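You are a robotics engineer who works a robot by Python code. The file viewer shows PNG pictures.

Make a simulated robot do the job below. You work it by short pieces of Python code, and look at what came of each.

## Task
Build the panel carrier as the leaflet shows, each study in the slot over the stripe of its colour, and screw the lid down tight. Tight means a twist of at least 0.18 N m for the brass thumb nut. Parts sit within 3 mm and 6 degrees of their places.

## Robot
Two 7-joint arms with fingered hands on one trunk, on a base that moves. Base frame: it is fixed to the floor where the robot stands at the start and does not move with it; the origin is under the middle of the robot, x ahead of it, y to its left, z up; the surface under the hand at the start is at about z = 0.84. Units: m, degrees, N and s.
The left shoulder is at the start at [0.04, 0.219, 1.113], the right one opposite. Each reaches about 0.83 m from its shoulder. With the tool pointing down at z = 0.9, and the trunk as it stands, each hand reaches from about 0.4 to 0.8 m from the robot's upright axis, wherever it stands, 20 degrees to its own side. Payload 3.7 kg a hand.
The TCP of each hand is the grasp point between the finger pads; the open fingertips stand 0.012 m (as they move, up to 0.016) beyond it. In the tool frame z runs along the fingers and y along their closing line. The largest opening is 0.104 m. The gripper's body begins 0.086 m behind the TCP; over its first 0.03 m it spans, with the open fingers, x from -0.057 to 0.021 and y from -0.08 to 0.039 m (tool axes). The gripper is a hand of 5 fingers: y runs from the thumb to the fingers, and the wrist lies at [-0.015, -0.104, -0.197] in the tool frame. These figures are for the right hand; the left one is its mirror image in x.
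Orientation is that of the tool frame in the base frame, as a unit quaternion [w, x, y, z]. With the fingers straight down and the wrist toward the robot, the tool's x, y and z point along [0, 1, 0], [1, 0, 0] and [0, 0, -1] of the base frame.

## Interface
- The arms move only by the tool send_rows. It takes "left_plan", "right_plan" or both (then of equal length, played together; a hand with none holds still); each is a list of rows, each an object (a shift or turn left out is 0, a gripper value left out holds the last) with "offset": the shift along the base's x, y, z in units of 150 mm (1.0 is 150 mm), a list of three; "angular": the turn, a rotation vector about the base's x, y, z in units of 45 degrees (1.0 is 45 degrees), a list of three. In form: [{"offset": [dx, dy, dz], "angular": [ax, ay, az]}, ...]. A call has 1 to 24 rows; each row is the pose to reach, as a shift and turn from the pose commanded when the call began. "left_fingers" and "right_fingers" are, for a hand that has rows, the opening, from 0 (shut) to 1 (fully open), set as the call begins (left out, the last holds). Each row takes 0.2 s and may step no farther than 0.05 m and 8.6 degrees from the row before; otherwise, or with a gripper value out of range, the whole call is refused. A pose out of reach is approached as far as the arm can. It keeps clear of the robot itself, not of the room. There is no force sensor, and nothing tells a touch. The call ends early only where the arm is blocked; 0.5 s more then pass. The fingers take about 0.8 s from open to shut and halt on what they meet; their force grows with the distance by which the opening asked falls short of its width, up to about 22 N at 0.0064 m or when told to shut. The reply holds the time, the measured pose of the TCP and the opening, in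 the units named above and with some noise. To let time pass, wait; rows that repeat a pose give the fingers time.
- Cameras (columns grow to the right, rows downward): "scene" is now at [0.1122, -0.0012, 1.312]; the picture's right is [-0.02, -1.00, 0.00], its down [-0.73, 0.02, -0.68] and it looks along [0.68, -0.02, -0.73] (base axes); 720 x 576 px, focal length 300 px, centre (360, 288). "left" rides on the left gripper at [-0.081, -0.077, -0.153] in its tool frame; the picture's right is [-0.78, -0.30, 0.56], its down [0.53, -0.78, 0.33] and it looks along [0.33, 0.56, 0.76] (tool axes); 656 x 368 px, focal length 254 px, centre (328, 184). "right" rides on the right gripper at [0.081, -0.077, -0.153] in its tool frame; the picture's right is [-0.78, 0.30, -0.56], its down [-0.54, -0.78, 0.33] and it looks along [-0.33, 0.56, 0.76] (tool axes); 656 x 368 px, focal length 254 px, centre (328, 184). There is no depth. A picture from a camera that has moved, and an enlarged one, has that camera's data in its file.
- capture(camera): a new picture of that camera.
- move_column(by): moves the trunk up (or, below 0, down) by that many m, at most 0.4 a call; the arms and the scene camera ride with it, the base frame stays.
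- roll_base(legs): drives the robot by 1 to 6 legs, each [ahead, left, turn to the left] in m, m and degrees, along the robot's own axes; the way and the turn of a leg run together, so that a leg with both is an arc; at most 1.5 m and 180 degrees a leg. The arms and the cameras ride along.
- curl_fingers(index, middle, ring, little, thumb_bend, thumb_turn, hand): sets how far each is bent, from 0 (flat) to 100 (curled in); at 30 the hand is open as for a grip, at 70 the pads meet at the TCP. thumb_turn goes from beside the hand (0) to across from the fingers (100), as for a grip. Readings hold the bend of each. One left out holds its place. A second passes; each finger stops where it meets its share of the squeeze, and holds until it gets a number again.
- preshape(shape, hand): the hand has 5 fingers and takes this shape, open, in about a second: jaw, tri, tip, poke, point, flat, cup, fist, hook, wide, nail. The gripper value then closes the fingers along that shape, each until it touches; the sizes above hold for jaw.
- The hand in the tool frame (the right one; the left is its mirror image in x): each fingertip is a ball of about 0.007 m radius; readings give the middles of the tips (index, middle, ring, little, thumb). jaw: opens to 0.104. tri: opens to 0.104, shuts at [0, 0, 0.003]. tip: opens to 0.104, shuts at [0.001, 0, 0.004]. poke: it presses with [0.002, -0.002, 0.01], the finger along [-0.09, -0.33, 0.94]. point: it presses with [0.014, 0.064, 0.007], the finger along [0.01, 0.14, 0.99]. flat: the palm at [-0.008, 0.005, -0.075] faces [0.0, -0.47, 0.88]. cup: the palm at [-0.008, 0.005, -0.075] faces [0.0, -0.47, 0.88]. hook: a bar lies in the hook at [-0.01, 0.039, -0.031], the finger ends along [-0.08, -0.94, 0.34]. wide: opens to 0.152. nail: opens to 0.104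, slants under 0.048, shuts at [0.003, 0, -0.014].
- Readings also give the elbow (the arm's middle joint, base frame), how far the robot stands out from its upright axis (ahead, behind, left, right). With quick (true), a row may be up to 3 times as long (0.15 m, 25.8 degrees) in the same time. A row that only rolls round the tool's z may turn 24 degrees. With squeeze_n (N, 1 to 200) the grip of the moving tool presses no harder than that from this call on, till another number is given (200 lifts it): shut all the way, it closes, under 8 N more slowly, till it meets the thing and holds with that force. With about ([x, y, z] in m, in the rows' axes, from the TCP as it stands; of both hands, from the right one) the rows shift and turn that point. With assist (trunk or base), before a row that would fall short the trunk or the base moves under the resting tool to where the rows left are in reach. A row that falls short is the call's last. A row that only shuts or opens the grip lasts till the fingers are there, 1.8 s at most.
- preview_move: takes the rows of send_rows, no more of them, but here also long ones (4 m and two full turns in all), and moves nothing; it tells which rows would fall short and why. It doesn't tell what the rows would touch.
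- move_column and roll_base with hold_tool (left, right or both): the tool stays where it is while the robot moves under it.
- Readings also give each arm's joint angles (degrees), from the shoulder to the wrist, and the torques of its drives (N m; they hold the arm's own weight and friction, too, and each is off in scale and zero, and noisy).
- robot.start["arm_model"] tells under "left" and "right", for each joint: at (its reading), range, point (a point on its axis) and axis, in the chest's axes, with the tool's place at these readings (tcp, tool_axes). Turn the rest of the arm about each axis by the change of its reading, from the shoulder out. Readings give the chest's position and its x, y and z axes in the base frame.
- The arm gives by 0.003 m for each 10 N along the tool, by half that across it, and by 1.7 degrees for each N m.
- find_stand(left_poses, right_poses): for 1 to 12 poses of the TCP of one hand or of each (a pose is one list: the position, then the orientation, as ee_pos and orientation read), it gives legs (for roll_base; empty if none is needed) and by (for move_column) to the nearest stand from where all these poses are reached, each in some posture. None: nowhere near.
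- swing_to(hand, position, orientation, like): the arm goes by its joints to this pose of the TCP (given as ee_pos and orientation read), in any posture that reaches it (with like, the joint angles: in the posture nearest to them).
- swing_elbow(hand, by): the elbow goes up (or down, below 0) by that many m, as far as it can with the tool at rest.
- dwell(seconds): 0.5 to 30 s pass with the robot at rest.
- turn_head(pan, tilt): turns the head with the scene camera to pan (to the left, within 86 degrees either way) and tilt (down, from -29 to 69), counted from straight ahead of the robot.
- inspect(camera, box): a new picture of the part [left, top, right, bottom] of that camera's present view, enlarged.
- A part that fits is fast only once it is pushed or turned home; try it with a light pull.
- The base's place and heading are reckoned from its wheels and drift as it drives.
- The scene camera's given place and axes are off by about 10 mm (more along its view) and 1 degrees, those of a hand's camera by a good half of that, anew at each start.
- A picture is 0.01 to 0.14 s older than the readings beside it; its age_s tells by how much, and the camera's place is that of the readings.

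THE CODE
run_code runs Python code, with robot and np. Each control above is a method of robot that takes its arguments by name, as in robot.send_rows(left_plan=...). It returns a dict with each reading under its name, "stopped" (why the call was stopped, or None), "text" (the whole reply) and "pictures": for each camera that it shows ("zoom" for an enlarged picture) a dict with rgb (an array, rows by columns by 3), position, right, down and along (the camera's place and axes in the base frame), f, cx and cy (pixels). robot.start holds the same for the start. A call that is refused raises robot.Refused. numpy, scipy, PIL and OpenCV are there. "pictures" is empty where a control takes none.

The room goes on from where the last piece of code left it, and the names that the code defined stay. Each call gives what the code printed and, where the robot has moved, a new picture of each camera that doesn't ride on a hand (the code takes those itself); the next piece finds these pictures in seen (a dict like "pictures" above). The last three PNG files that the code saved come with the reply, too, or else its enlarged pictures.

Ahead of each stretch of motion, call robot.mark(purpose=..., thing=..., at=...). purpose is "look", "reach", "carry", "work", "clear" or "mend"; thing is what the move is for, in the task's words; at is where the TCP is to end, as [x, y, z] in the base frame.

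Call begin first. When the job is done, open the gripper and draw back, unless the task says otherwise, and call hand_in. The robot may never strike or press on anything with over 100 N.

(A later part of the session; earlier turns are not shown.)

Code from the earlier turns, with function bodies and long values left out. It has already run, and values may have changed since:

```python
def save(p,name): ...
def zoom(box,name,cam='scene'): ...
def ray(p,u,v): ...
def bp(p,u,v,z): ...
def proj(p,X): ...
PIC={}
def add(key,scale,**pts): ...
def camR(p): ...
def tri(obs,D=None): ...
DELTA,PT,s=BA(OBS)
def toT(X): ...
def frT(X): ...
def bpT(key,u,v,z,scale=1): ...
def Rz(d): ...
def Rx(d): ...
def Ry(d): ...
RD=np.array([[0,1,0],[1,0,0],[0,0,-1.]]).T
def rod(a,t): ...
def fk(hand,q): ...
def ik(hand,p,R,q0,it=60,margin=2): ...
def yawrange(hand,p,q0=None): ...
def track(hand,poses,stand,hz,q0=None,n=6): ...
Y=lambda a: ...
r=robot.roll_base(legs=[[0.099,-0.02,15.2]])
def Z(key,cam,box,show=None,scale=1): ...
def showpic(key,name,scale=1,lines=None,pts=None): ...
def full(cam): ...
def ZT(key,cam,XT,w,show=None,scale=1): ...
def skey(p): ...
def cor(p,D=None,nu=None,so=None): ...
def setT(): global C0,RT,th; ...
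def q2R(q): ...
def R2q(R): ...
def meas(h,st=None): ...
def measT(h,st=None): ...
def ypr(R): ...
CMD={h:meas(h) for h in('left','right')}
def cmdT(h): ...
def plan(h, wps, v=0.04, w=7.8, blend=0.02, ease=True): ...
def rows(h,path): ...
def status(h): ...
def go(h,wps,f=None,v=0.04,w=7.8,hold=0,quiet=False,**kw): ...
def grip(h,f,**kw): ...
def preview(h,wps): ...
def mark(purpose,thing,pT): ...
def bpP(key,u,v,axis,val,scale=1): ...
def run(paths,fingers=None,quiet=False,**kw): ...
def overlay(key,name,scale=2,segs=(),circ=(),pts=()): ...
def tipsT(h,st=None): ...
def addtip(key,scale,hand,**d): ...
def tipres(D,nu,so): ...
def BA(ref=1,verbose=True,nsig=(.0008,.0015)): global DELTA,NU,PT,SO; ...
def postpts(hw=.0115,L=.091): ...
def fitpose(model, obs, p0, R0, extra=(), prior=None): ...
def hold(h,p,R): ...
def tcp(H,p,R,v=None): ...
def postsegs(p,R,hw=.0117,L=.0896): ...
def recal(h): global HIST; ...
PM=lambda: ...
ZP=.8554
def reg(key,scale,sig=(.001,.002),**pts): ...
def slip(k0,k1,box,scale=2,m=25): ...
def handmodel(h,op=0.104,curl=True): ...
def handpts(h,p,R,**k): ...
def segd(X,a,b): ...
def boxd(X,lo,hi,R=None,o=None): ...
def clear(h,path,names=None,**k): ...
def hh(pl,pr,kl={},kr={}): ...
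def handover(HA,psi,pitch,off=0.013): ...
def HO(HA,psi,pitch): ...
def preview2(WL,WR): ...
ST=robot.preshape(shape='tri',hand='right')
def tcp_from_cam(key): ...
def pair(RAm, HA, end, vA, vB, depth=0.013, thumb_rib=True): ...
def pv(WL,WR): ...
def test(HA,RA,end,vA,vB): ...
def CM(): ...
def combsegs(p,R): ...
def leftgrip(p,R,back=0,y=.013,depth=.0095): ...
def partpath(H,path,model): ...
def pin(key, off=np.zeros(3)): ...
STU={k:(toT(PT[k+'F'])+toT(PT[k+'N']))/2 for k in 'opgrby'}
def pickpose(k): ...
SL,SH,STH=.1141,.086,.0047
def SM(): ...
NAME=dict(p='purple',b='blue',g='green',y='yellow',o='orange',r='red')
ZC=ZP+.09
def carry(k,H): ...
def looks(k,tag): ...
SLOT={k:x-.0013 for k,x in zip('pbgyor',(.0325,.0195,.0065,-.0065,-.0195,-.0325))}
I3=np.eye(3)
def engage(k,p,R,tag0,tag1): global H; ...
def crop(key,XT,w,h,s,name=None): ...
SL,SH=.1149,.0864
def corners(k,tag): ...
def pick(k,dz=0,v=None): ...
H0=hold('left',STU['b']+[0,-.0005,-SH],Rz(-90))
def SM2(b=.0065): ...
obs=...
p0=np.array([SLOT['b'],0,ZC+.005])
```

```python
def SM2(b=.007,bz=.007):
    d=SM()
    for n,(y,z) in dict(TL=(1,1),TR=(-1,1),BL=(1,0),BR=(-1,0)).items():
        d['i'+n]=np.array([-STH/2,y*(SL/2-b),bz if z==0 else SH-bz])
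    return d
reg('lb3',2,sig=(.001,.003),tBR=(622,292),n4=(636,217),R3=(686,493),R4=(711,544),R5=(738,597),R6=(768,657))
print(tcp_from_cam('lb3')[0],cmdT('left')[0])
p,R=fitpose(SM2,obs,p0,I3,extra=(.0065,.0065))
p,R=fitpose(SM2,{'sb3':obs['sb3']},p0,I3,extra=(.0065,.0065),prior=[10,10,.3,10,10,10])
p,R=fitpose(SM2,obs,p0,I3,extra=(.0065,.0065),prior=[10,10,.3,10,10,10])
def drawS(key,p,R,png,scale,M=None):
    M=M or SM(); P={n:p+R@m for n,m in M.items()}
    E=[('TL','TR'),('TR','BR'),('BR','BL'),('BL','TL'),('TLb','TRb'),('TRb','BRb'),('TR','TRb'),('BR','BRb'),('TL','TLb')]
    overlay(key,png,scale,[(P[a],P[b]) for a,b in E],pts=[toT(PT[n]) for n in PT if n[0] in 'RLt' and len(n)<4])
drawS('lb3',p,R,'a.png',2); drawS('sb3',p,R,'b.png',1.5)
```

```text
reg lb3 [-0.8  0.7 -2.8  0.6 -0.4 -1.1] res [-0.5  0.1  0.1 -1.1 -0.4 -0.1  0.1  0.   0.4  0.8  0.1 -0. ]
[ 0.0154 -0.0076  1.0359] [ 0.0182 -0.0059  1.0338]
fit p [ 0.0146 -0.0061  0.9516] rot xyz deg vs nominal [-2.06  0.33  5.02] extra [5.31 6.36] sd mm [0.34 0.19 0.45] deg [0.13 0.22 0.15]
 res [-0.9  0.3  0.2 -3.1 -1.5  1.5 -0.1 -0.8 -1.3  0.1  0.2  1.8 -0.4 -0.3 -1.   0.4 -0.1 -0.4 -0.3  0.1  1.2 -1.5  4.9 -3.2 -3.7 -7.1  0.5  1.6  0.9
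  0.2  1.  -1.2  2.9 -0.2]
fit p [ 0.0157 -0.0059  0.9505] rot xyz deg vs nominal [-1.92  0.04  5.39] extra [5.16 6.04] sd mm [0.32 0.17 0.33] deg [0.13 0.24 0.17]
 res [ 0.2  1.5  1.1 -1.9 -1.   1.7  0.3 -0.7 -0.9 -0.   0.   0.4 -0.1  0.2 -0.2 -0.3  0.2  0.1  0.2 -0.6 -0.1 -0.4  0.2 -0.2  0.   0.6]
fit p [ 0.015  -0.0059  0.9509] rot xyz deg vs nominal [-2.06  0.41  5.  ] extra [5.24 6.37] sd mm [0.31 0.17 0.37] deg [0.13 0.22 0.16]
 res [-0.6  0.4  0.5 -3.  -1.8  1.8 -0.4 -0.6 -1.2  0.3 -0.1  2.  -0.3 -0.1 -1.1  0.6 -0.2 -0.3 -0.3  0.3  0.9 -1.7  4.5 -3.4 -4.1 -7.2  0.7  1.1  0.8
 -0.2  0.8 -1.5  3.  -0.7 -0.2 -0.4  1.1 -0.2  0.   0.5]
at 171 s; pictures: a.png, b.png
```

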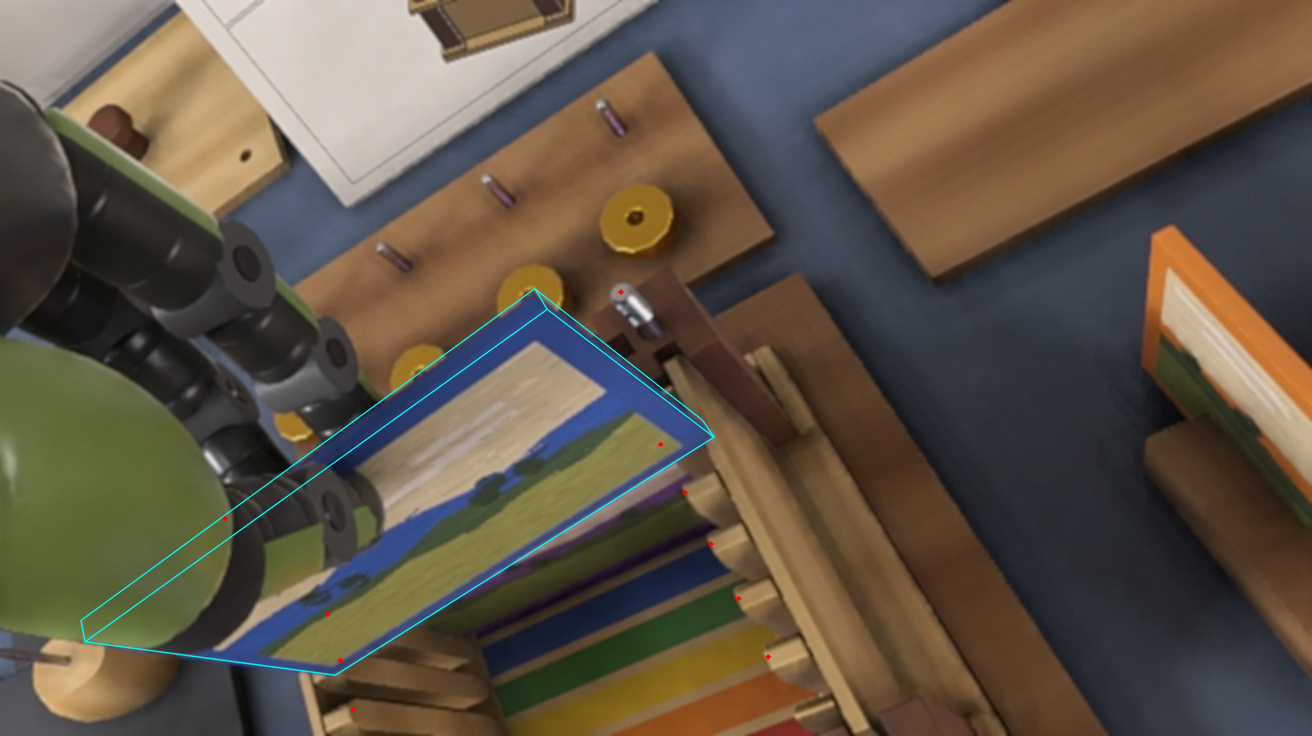

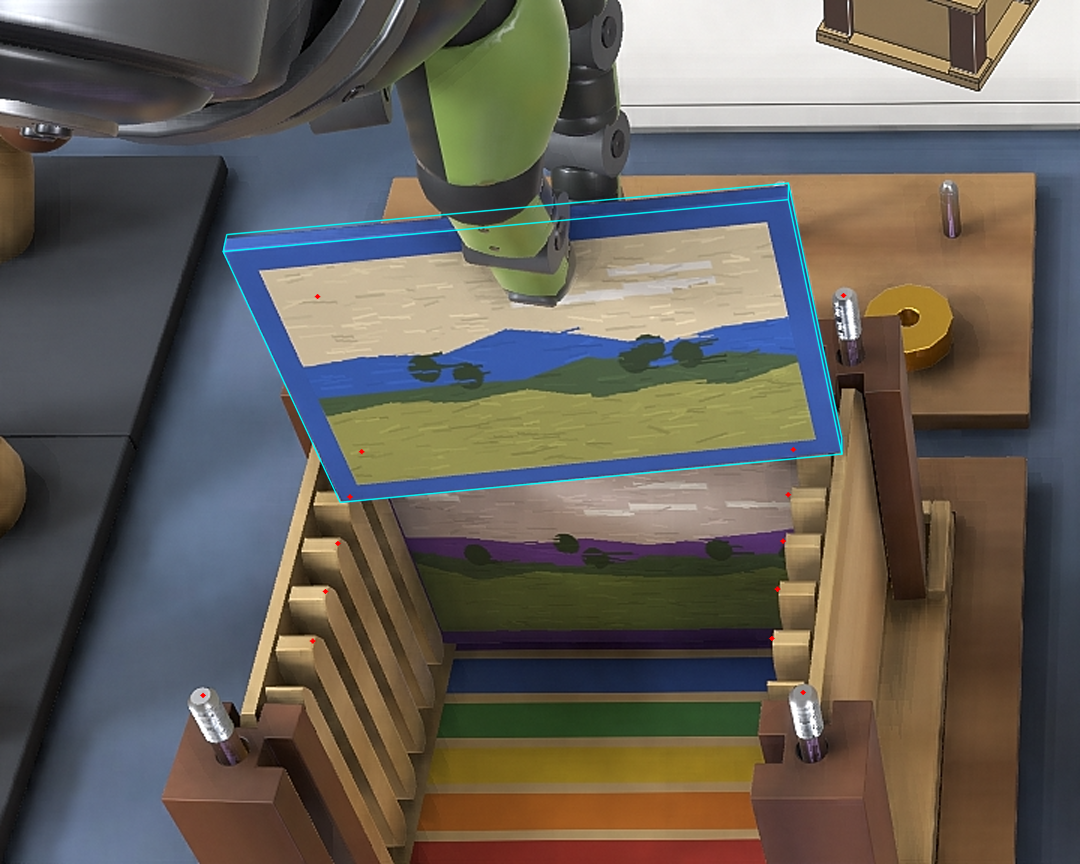

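```python
STH=.004
p,R=fitpose(SM2,{'sb3':obs['sb3'],'lb3':(2,dict(TRb=(533,292),BR=(711,438),BL=(334,673),iTR=(537,340),iBR=(683,446),iBL=(330,665)))},p0,I3,extra=(.0053,.0062),prior=[10,10,.3,10,10,10])
H=hold('left',p,R); YC=-.0008; tg=np.array([SLOT['b'],YC,0])
go('left',[tcp(H,tg+[0,0,ZC+.002],I3,.004)],w=2.5)
print(ST['left_fingertips'])
looks('b','b4')
```

```text
fit p [ 0.0149 -0.0059  0.9508] rot xyz deg vs nominal [-2.03  0.38  5.2 ] extra [5.23 6.37] sd mm [0.27 0.15 0.34] deg [0.12 0.2  0.14]
 res [-0.4  0.5  0.3 -1.2 -1.7  1.1 -0.3  0.4 -1.2  0.2 -0.1  1.2 -0.2 -0.1 -0.9 -0.1 -0.2 -0.3 -0.4 -0.5  1.4 -0.9  0.9 -1.1  0.7  0.9  0.5 -1.   0.3
 -2.2  3.  -0.8 -0.2 -0.4  0.8 -0.2  0.   0.5]
left T [ 0.02   -0.0056  1.0309] ypr [-2.3 -1.4  1.7] err mm [-0.8 -1.5  0.5] deg [-0.3   0.48  0.06] open 0.0 q [122.1, 34.9, -126.7, 123.0, 60.4, -60.5, 95.1] t 172.6
[[-0.01, 0.0063, 0.0037], [0.0108, 0.0058, 0.0038], [0.0255, -0.0041, -0.0666], [0.0369, -0.0048, -0.0711], [-0.0026, -0.0076, 0.0032]]
at 173 s; pictures: scene, a.png, b.png
```

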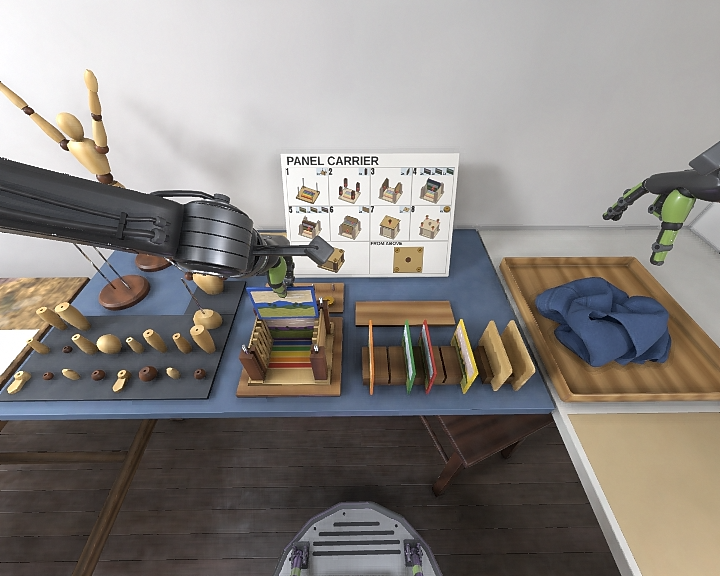

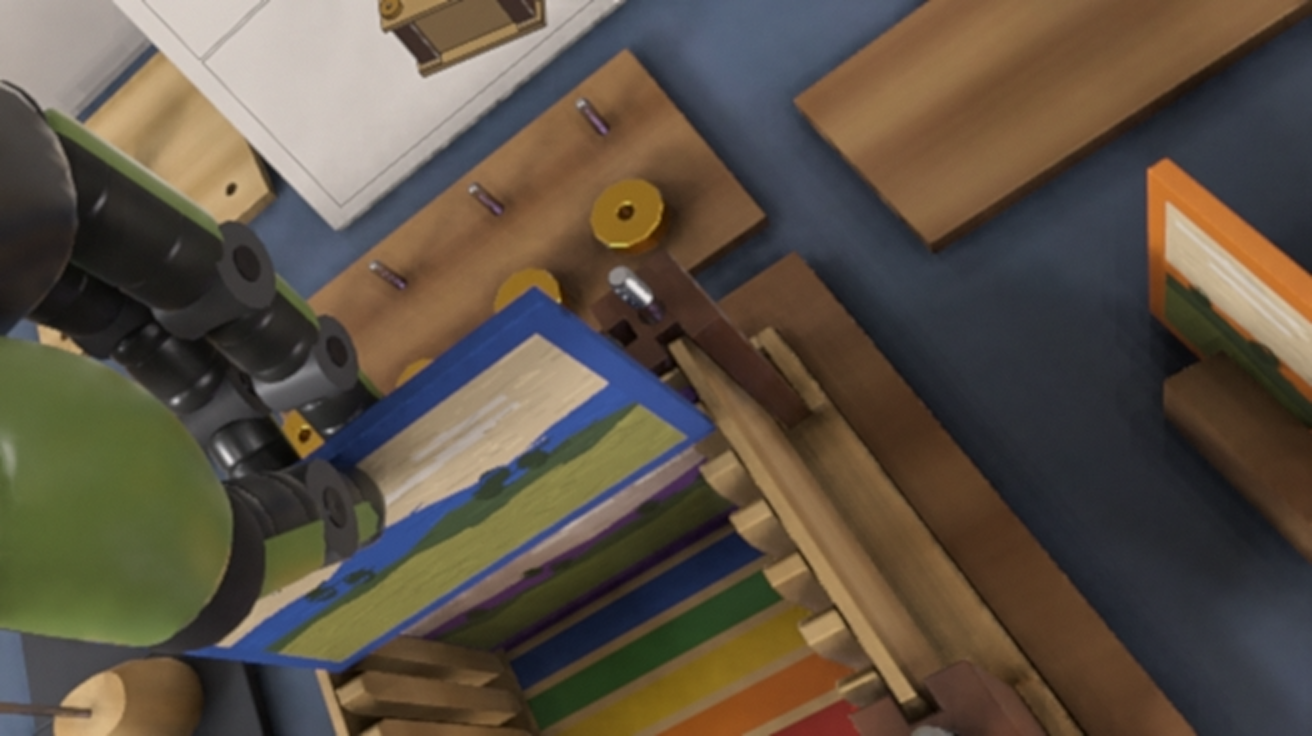

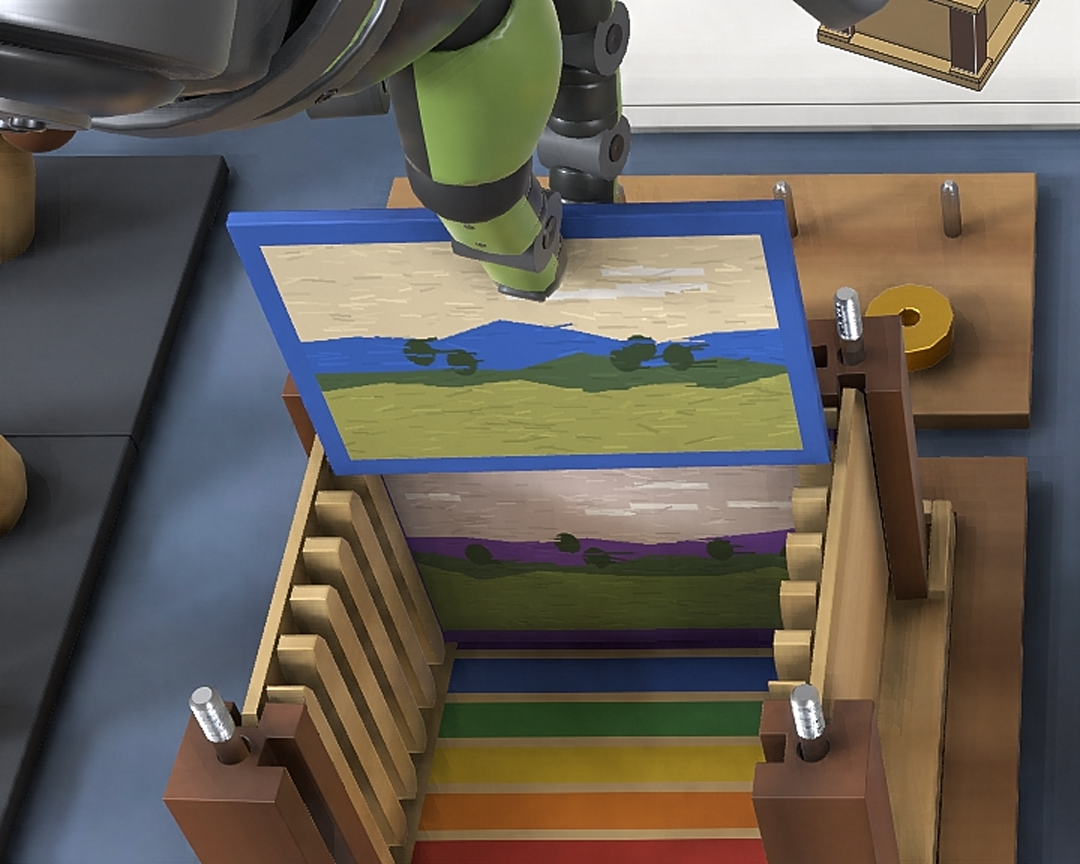

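```python
for n in ['R2','R3','R4','R5','R6','L2','L3','L4','L5','L6']: PT[n]=frT(toT(PT[n])+[0,-.0006,0])
def fitS(tag,sl,so,ll,lo,p0):
    reg('s'+tag,1.5,**sl); pin('l'+tag); reg('l'+tag,2,sig=(.001,.003),**ll)
    print('cam tcp',tcp_from_cam('l'+tag)[0],cmdT('left')[0])
    fitpose(SM2,{'s'+tag:(1.5,so)},p0,I3,extra=(.0053,.0062),prior=[10,10,.3,10,10,10])
    p,R=fitpose(SM2,{'s'+tag:(1.5,so),'l'+tag:(2,lo)},p0,I3,extra=(.0053,.0062),prior=[10,10,.3,10,10,10])
    for n in('BL','BR'): print(n,(p+R@(SM()[n]+[STH/2,0,0])).round(4))
    return p,R
p,R=fitS('b4',dict(tFL=(204,694),tFR=(805,691),tBR=(847,295),n4=(909,317)),
 dict(TL=(227,225),TLb=(230,212),TR=(784,212),TRb=(783,200),BL=(335,475),BR=(830,463),iTL=(260,247),iTR=(762,234),iBL=(349,459),iBR=(804,450)),
 dict(tBR=(619,276),n4=(626,212),R3=(702,470),R4=(733,519),R5=(766,572),R6=(802,630)),
 dict(TRb=(535,286),BR=(715,428),BL=(341,671),iTR=(538,333),iBR=(687,436),iBL=(338,662)),tg+[0,0,ZC+.002])
ZT('lz','left',[SLOT['b'],-.05,.947],70,'a.png',2); ZT('sz','scene',[SLOT['b'],0,.947],85,'b.png',1.5)
```

```text
reg sb4 [-0.5  1.1 -0.9  1.3  0.1 -3.9] res [ 0.2  0.3 -0.1  0.4 -1.2 -0.3  0.7 -0.6]
pin [ 1.6  1.8  0.3  4.4 -7.7  1.5]
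reg lb4 [-0.2  1.4 -5.  -0.6 -2.3 -5.3] res [-1.1 -0.  -0.4 -1.   0.   0.5  0.1  0.5  0.3  0.2  0.2 -0.7]
cam tcp [ 0.0173 -0.0052  1.0345] [ 0.0207 -0.0041  1.0304]
fit p [ 0.0194 -0.0022  0.9474] rot xyz deg vs nominal [-0.98  0.12  0.62] extra [5.13 6.31] sd mm [0.33 0.17 0.32] deg [0.13 0.2  0.16]
 res [-0.5  0.7  0.5 -0.2 -0.8  0.8  1.  -0.6 -0.3  0.4 -0.2  0.6 -0.2 -0.8  0.   0.1  0.5 -0.1  0.2 -1.3  0.1 -0.1 -0.1 -0.1  0.   0.1]
fit p [ 0.0187 -0.0023  0.948 ] rot xyz deg vs nominal [-0.94  0.24  0.57] extra [5.23 6.44] sd mm [0.31 0.16 0.41] deg [0.12 0.19 0.14]
 res [-1.2  0.5 -0.2 -0.4 -0.8  1.   0.9 -0.4 -1.1  1.  -0.5  1.5 -0.4 -0.7 -0.3  0.7 -0.1  0.1 -0.4 -0.7  0.4 -1.1  0.6 -0.2  1.1 -1.3  0.4 -0.8 -0.1
 -1.2  2.7 -2.6  0.  -0.1  1.2 -0.1  0.   0.1]
BL [0.0181 0.0552 0.947 ]
BR [ 0.0192 -0.0597  0.9489]
at 173 s; pictures: a.png, b.png
```

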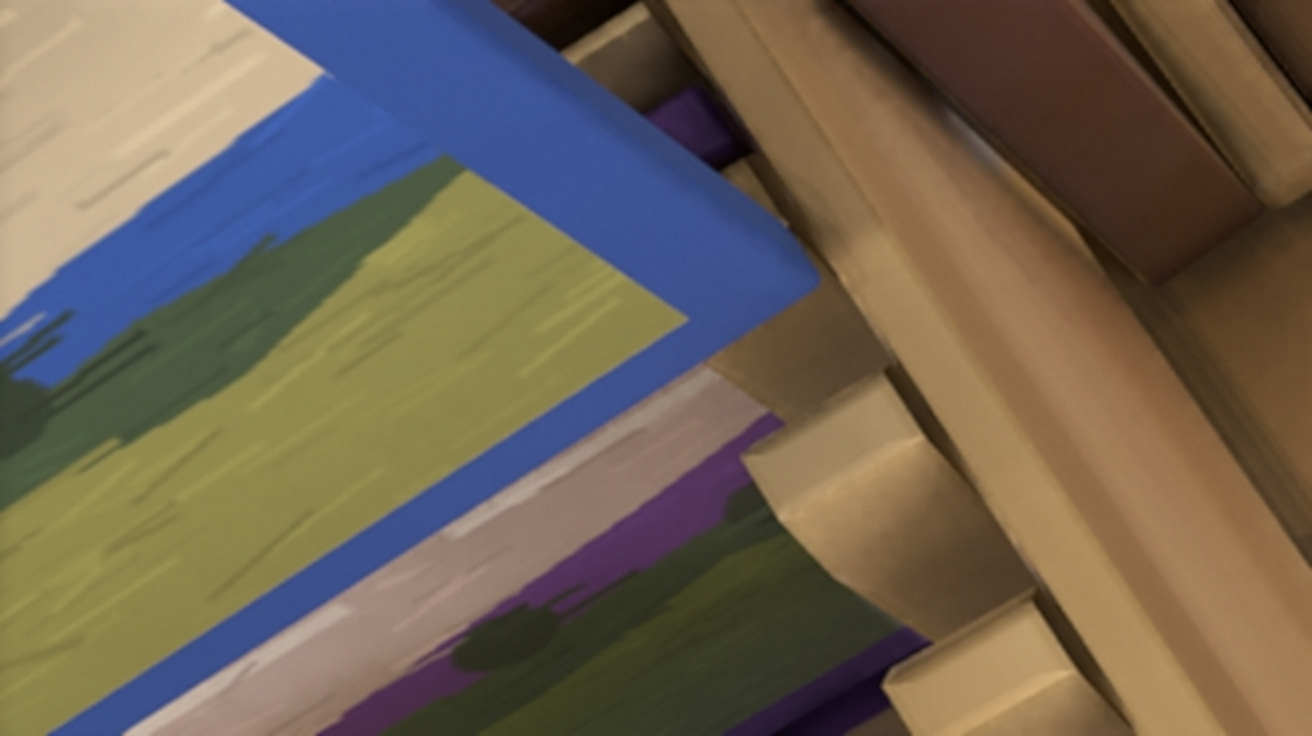

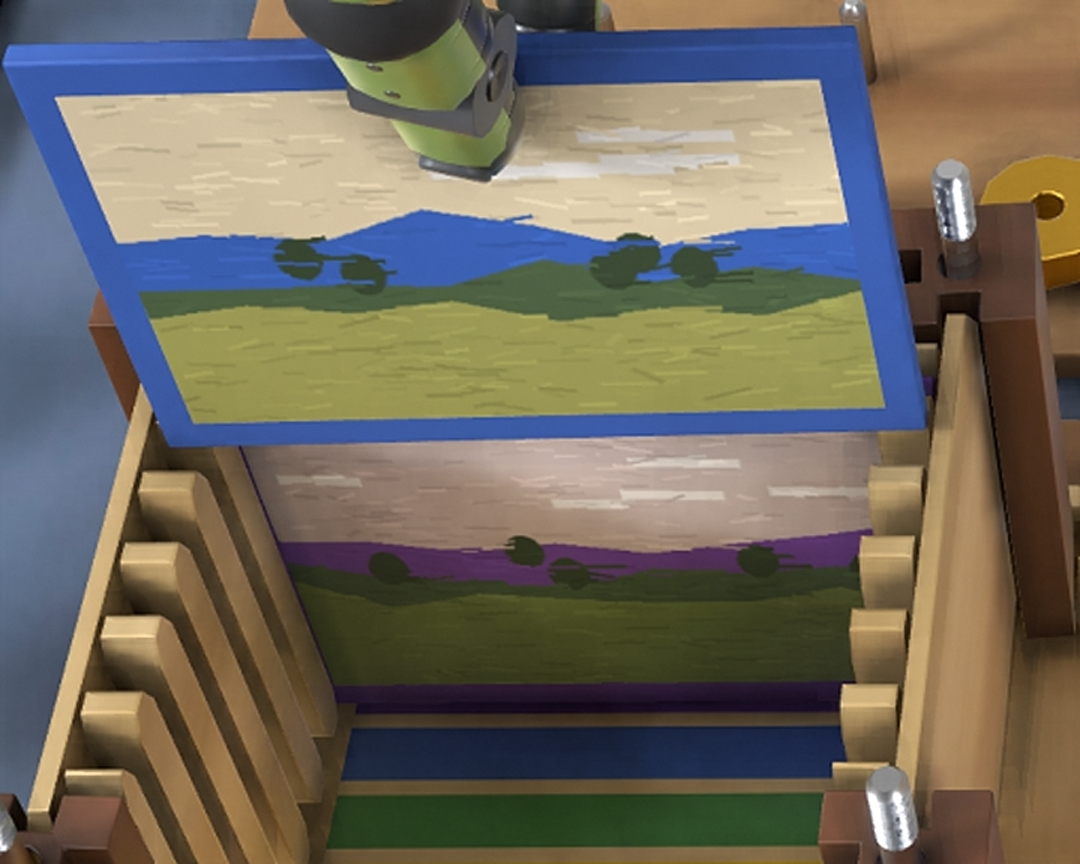

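```python
for n in ['R2','R3','R4','R5','R6','L2','L3','L4','L5','L6']: PT[n]=frT(toT(PT[n])+[.0011,0,-.0015])
SLOT={k:v+.001 for k,v in SLOT.items()}
p=np.array([.0191,-.0023,.9475]); H=hold('left',p,R); tg=np.array([SLOT['b'],YC,0])
go('left',[tcp(H,tg+[0,0,ZC+.0015],I3,.002),tcp(H,tg+[0,0,ZC-.0045],I3,.003)],w=1.3)
looks('b','b5'); slip('lb4','lb5',(520,340,660,470))
```

```text
left T [ 0.0187 -0.0038  1.0234] ypr [-3.1 -1.9  2.9] err mm [-1.8  0.2 -0.4] deg [-0.09  0.14 -0.1 ] open 0.0 q [118.8, 35.7, -124.2, 123.3, 57.9, -63.2, 94.0] t 173.9
slip px [0 2] score 0.92
at 174 s; pictures: scene, a.png, b.png
```

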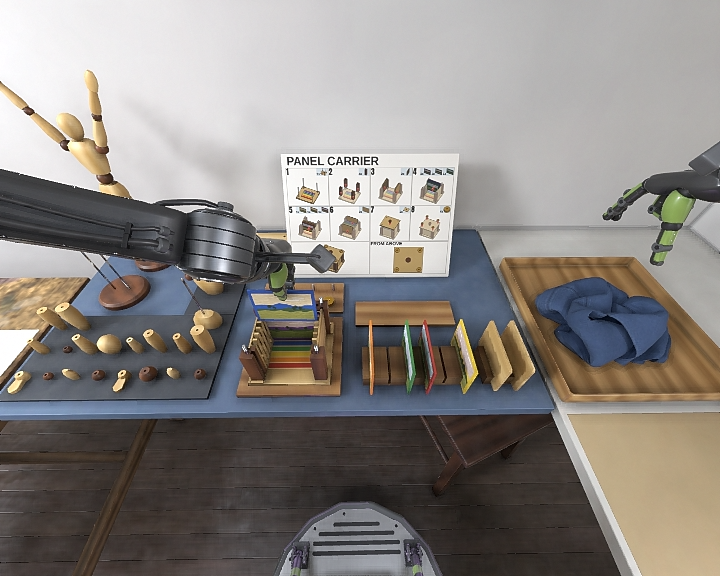

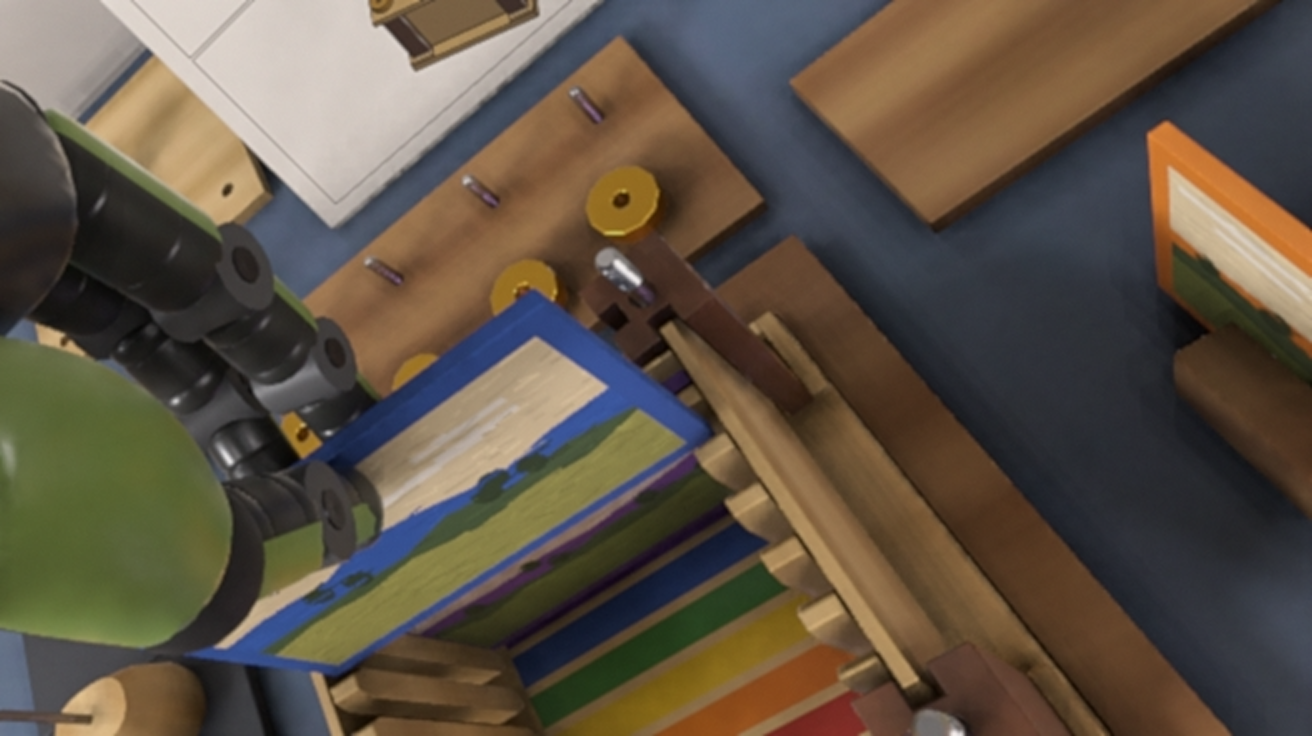

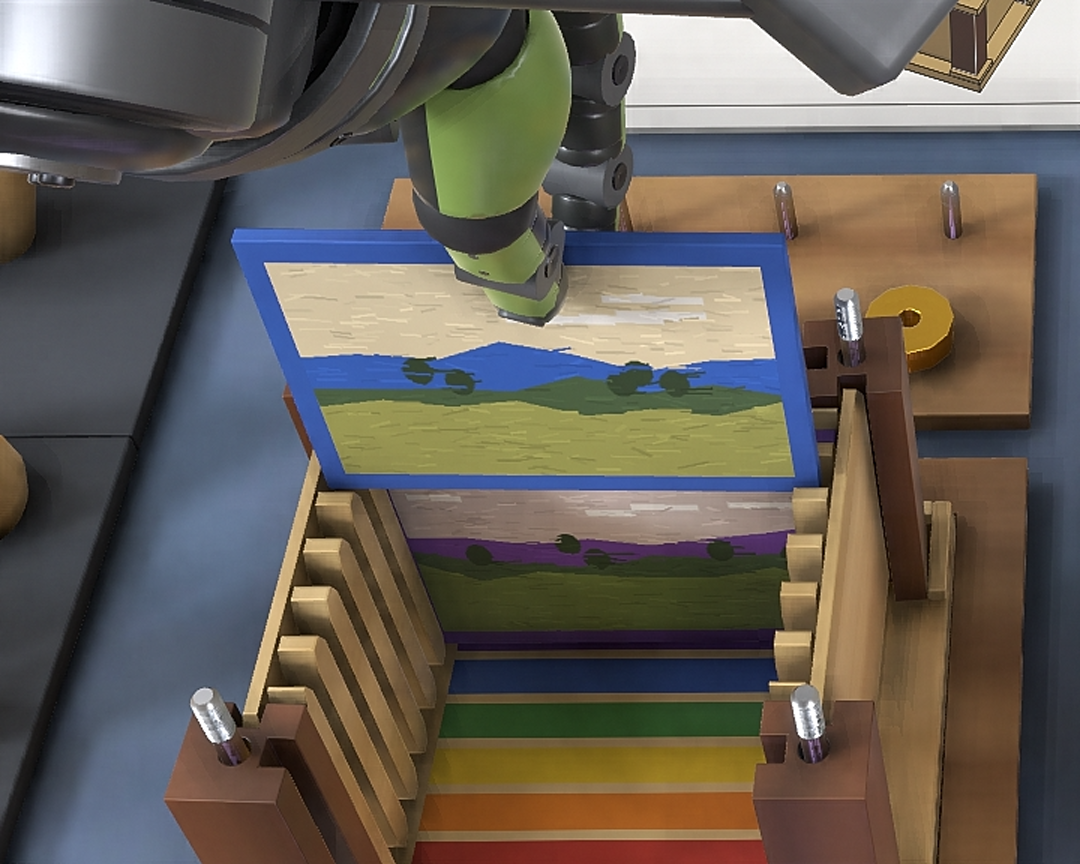

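```python
def slide(k):
    go('left',[tcp(H,tg+[0,0,ZC-.012],I3,.006),tcp(H,tg+[0,0,ZP+.024],I3,.014),tcp(H,tg+[0,0,ZP+.0155],I3,.006)],w=1.3)
slide('b')
looks('b','b6')
```

```text
left T [ 0.0201 -0.005   0.953 ] ypr [-3.  -1.9  2.8] err mm [-0.3 -1.1 -0.8] deg [-0.16  0.24 -0.1 ] open 0.0 q [106.0, 35.2, -124.3, 121.3, 44.7, -64.4, 99.1] t 175.9
at 176 s; pictures: scene, a.png, b.png
```

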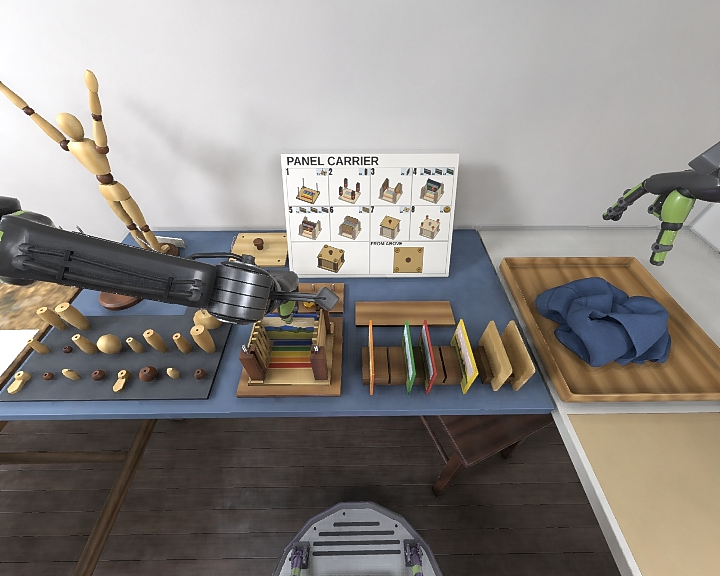

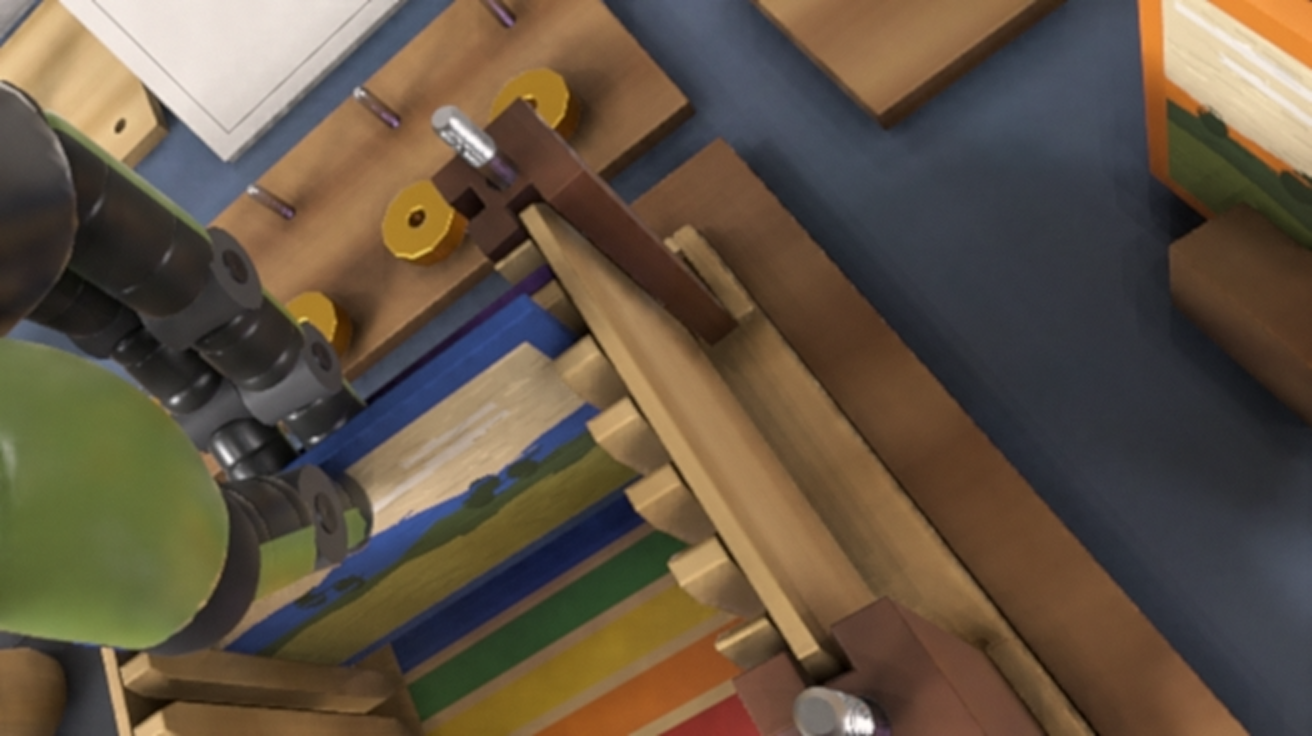

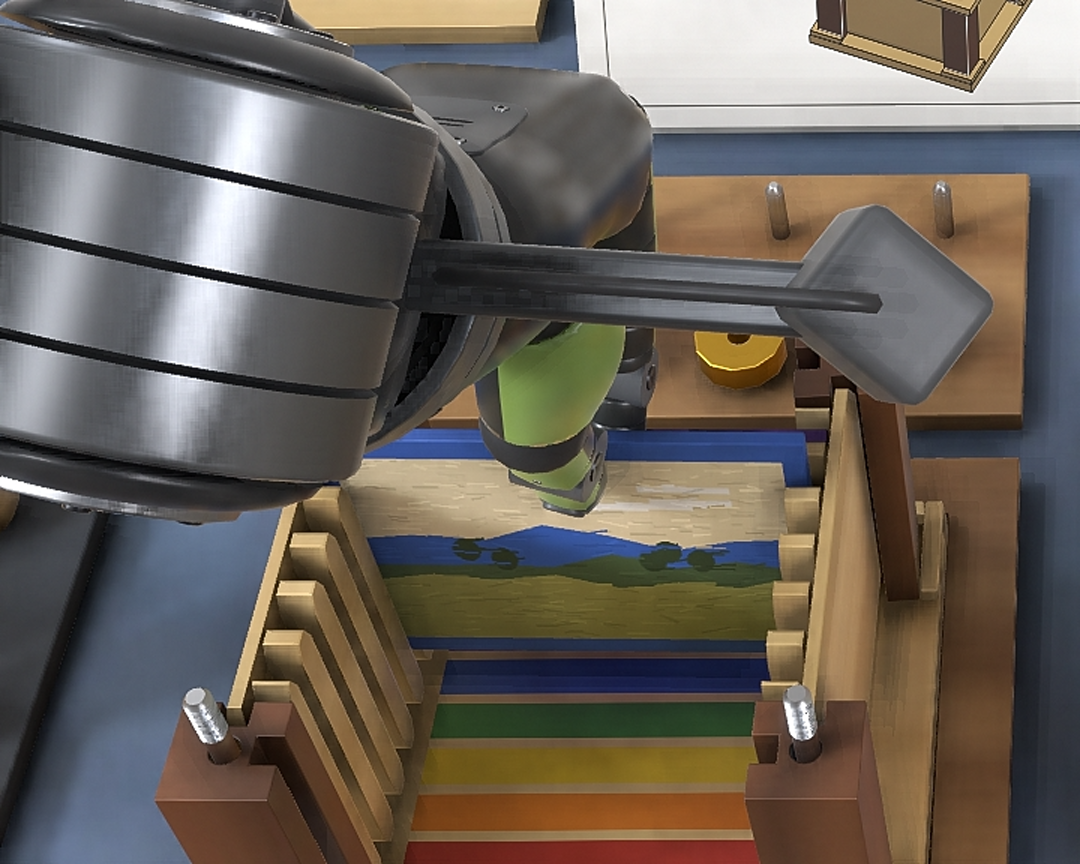

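```python
c,_=cmdT('left'); mark('clear','blue study',c+[0,0,.03])
grip('left',.11)
looks('b','b7')
```

```text
left T [ 0.0215 -0.0049  0.9541] ypr [-3.2 -2.   2.8] err mm [ 1.  -0.9  0.3] deg [-0.18  0.08 -0.26] open 0.0126 q [106.1, 35.3, -124.4, 121.3, 44.7, -64.3, 99.0] t 177.2
at 177 s; pictures: scene, a.png, b.png
```

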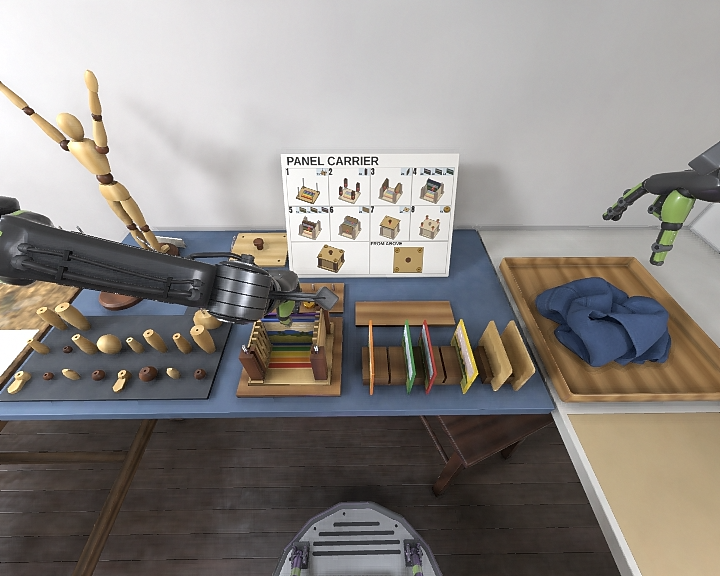

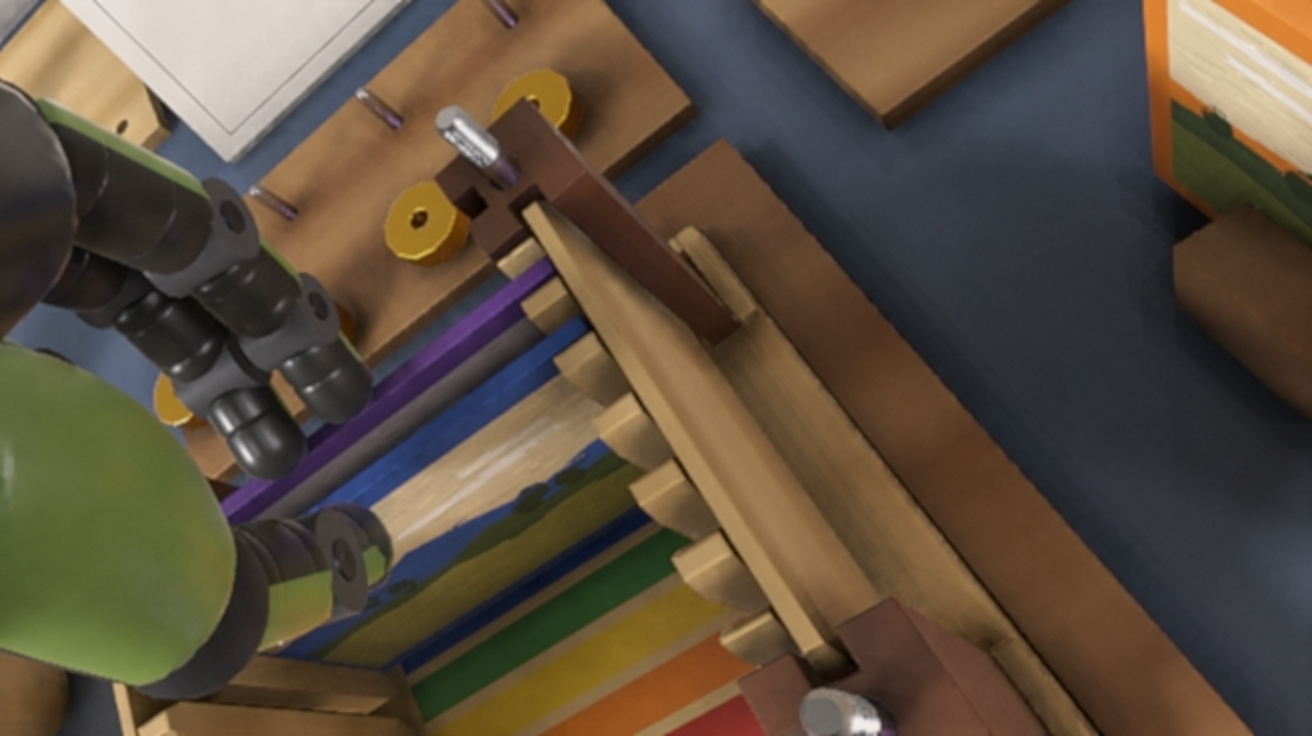

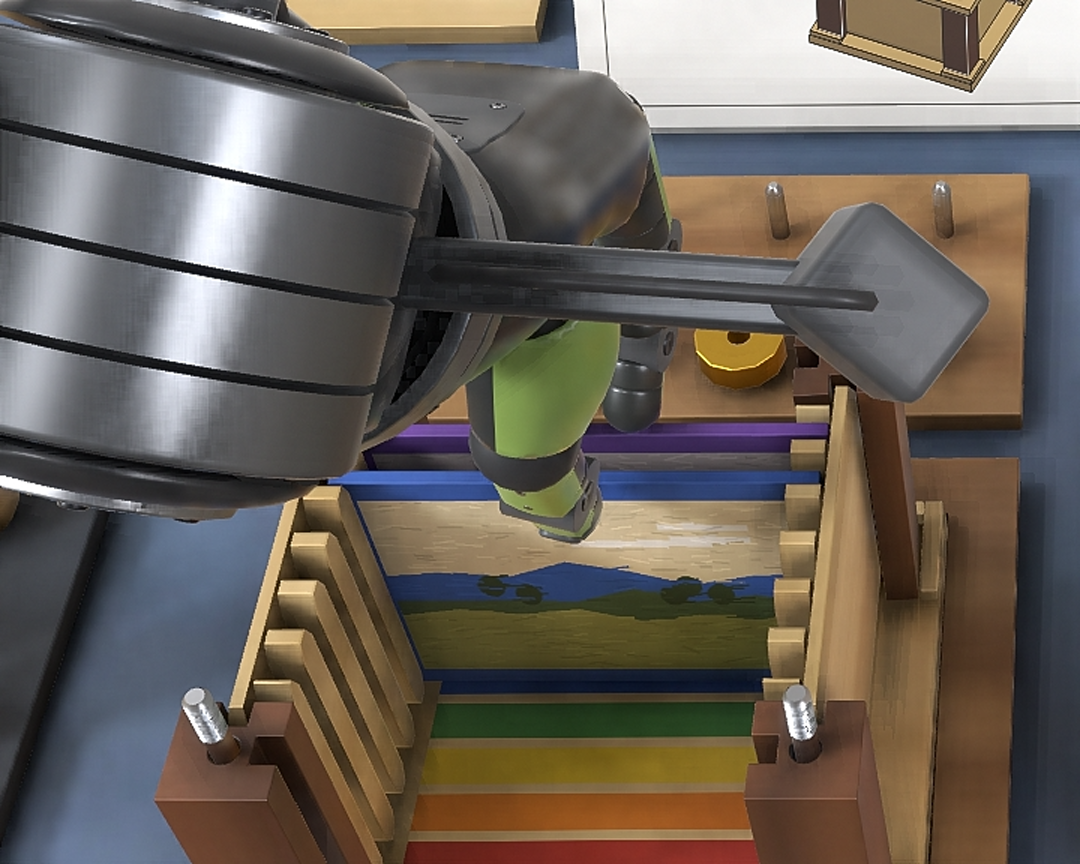

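```python
Rh=(Ry(-1.5)@RD).T; top=np.array([.006,-.0005,-.003]); Hn=('left',top-Rh@[0,0,SH],Rh)
def fetch(k,sq=14):
    c,_=cmdT('left'); mark('reach',NAME[k]+' study',pick(k)[0])
    W=[(c+[0,0,.02],None,.02),(c+[-.005,-.02,.055],Y(-12)),pick(k,.062),pick(k,.02,.022),pick(k,0,.009)]
    go('left',W)
    Z('l'+k+'0','left',[190,130,450,276],'a.png',2)
    ZT('s'+k+'0','scene',STU[k],130,'b.png',1.5)
fetch('g'); print(ST['left_fingertips'])
```

```text
left T [-0.0414 -0.2317  0.9298] ypr [-90.3  -1.3  -0.3] err mm [-0.   0.9 -2. ] deg [ 0.15  0.3  -0.31] open 0.0122 q [93.0, 12.8, -112.0, 93.7, 104.3, -31.1, -18.7] t 181.3
[[-0.0087, 0.0124, 0.0041], [0.0092, 0.013, 0.0041], [0.0249, -0.007, -0.0566], [0.0358, -0.0079, -0.062], [0.0004, -0.0142, 0.003]]
at 181 s; pictures: scene, a.png, b.png
```

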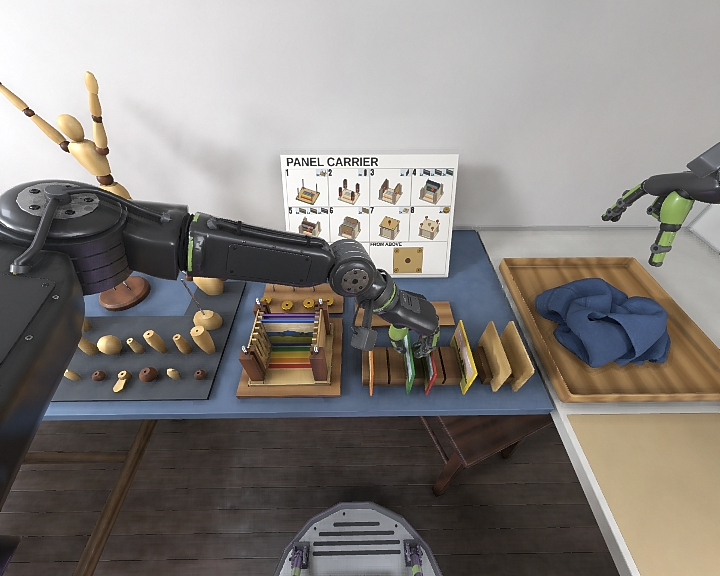

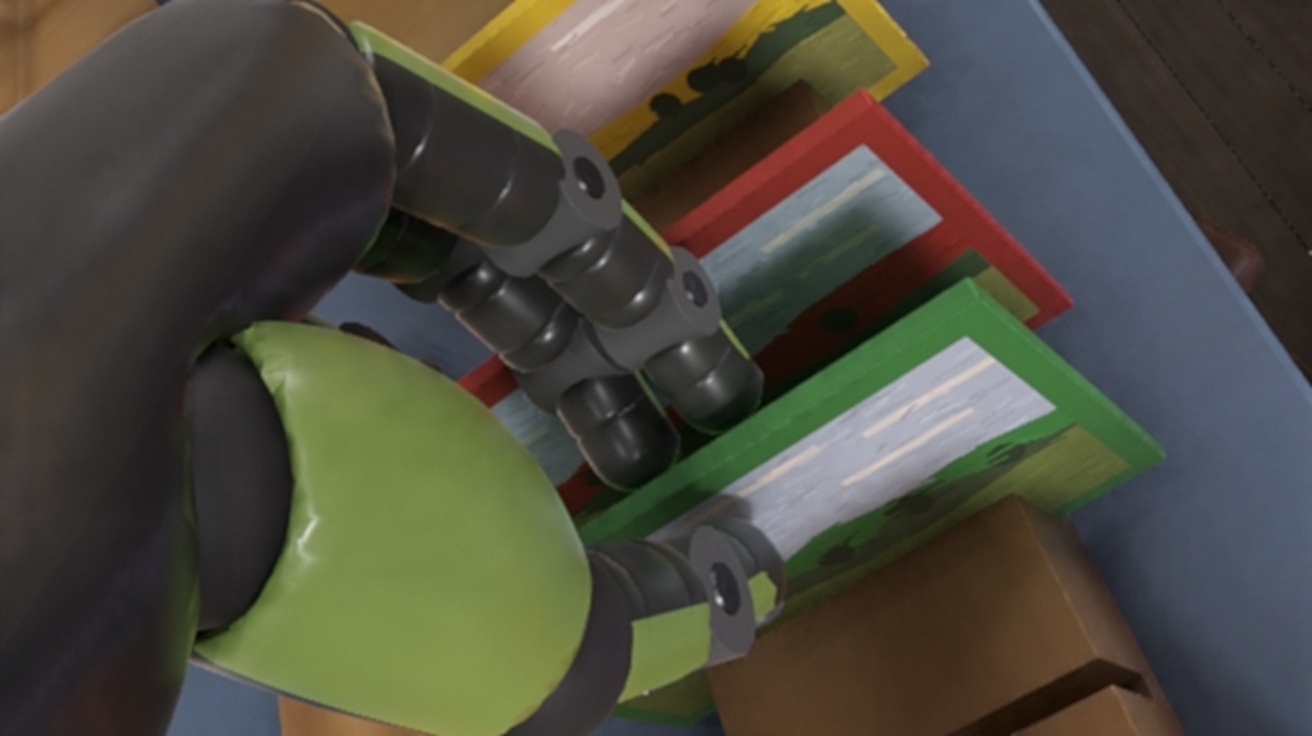

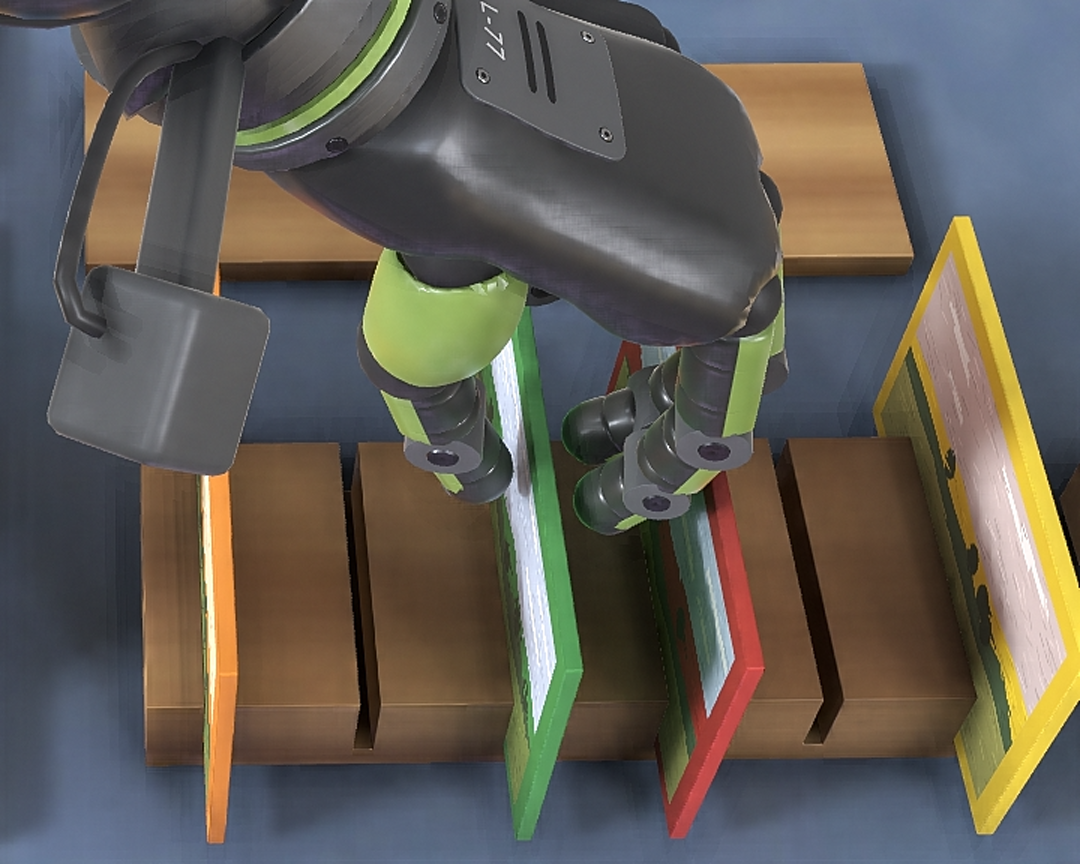

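```python
def take(k,sq=14):
    global H,H0,tg
    run({'left':[CMD['left']]*2},{'left':0},squeeze_n=sq); print(ST['left_fingertips'])
    H0=hold('left',STU[k]+[0,0,-SH],Rz(-90)); H=H0; tg=np.array([SLOT[k],YC,0])
    carry(k,H0); looks(k,k+'2')
take('g')
```

```text
left T [-0.0412 -0.2319  0.9298] ypr [-90.3  -1.3  -0.3] err mm [ 0.1  0.6 -2. ] deg [ 0.15  0.3  -0.31] open 0.0 q [93.0, 12.7, -112.0, 93.7, 104.2, -31.1, -18.7] t 182.6
[[-0.0086, 0.0078, 0.0035], [0.0094, 0.0075, 0.0044], [0.0247, -0.0064, -0.0594], [0.036, -0.0078, -0.0648], [0.0002, -0.0059, 0.0028]]
left T [ 0.0073 -0.0044  1.0321] ypr [-0.2 -1.4  0.1] err mm [ 0.5  1.6 -1.7] deg [ 0.06  0.1  -0.23] open 0.0 q [122.9, 36.0, -126.1, 125.8, 60.7, -62.0, 98.7] t 186.6
[[-0.0086, 0.0078, 0.0035], [0.01, 0.007, 0.0041], [0.0245, -0.0036, -0.0653], [0.0374, -0.0056, -0.0712], [0.0015, -0.0067, 0.0031]]
at 187 s; pictures: scene, a.png, b.png
```

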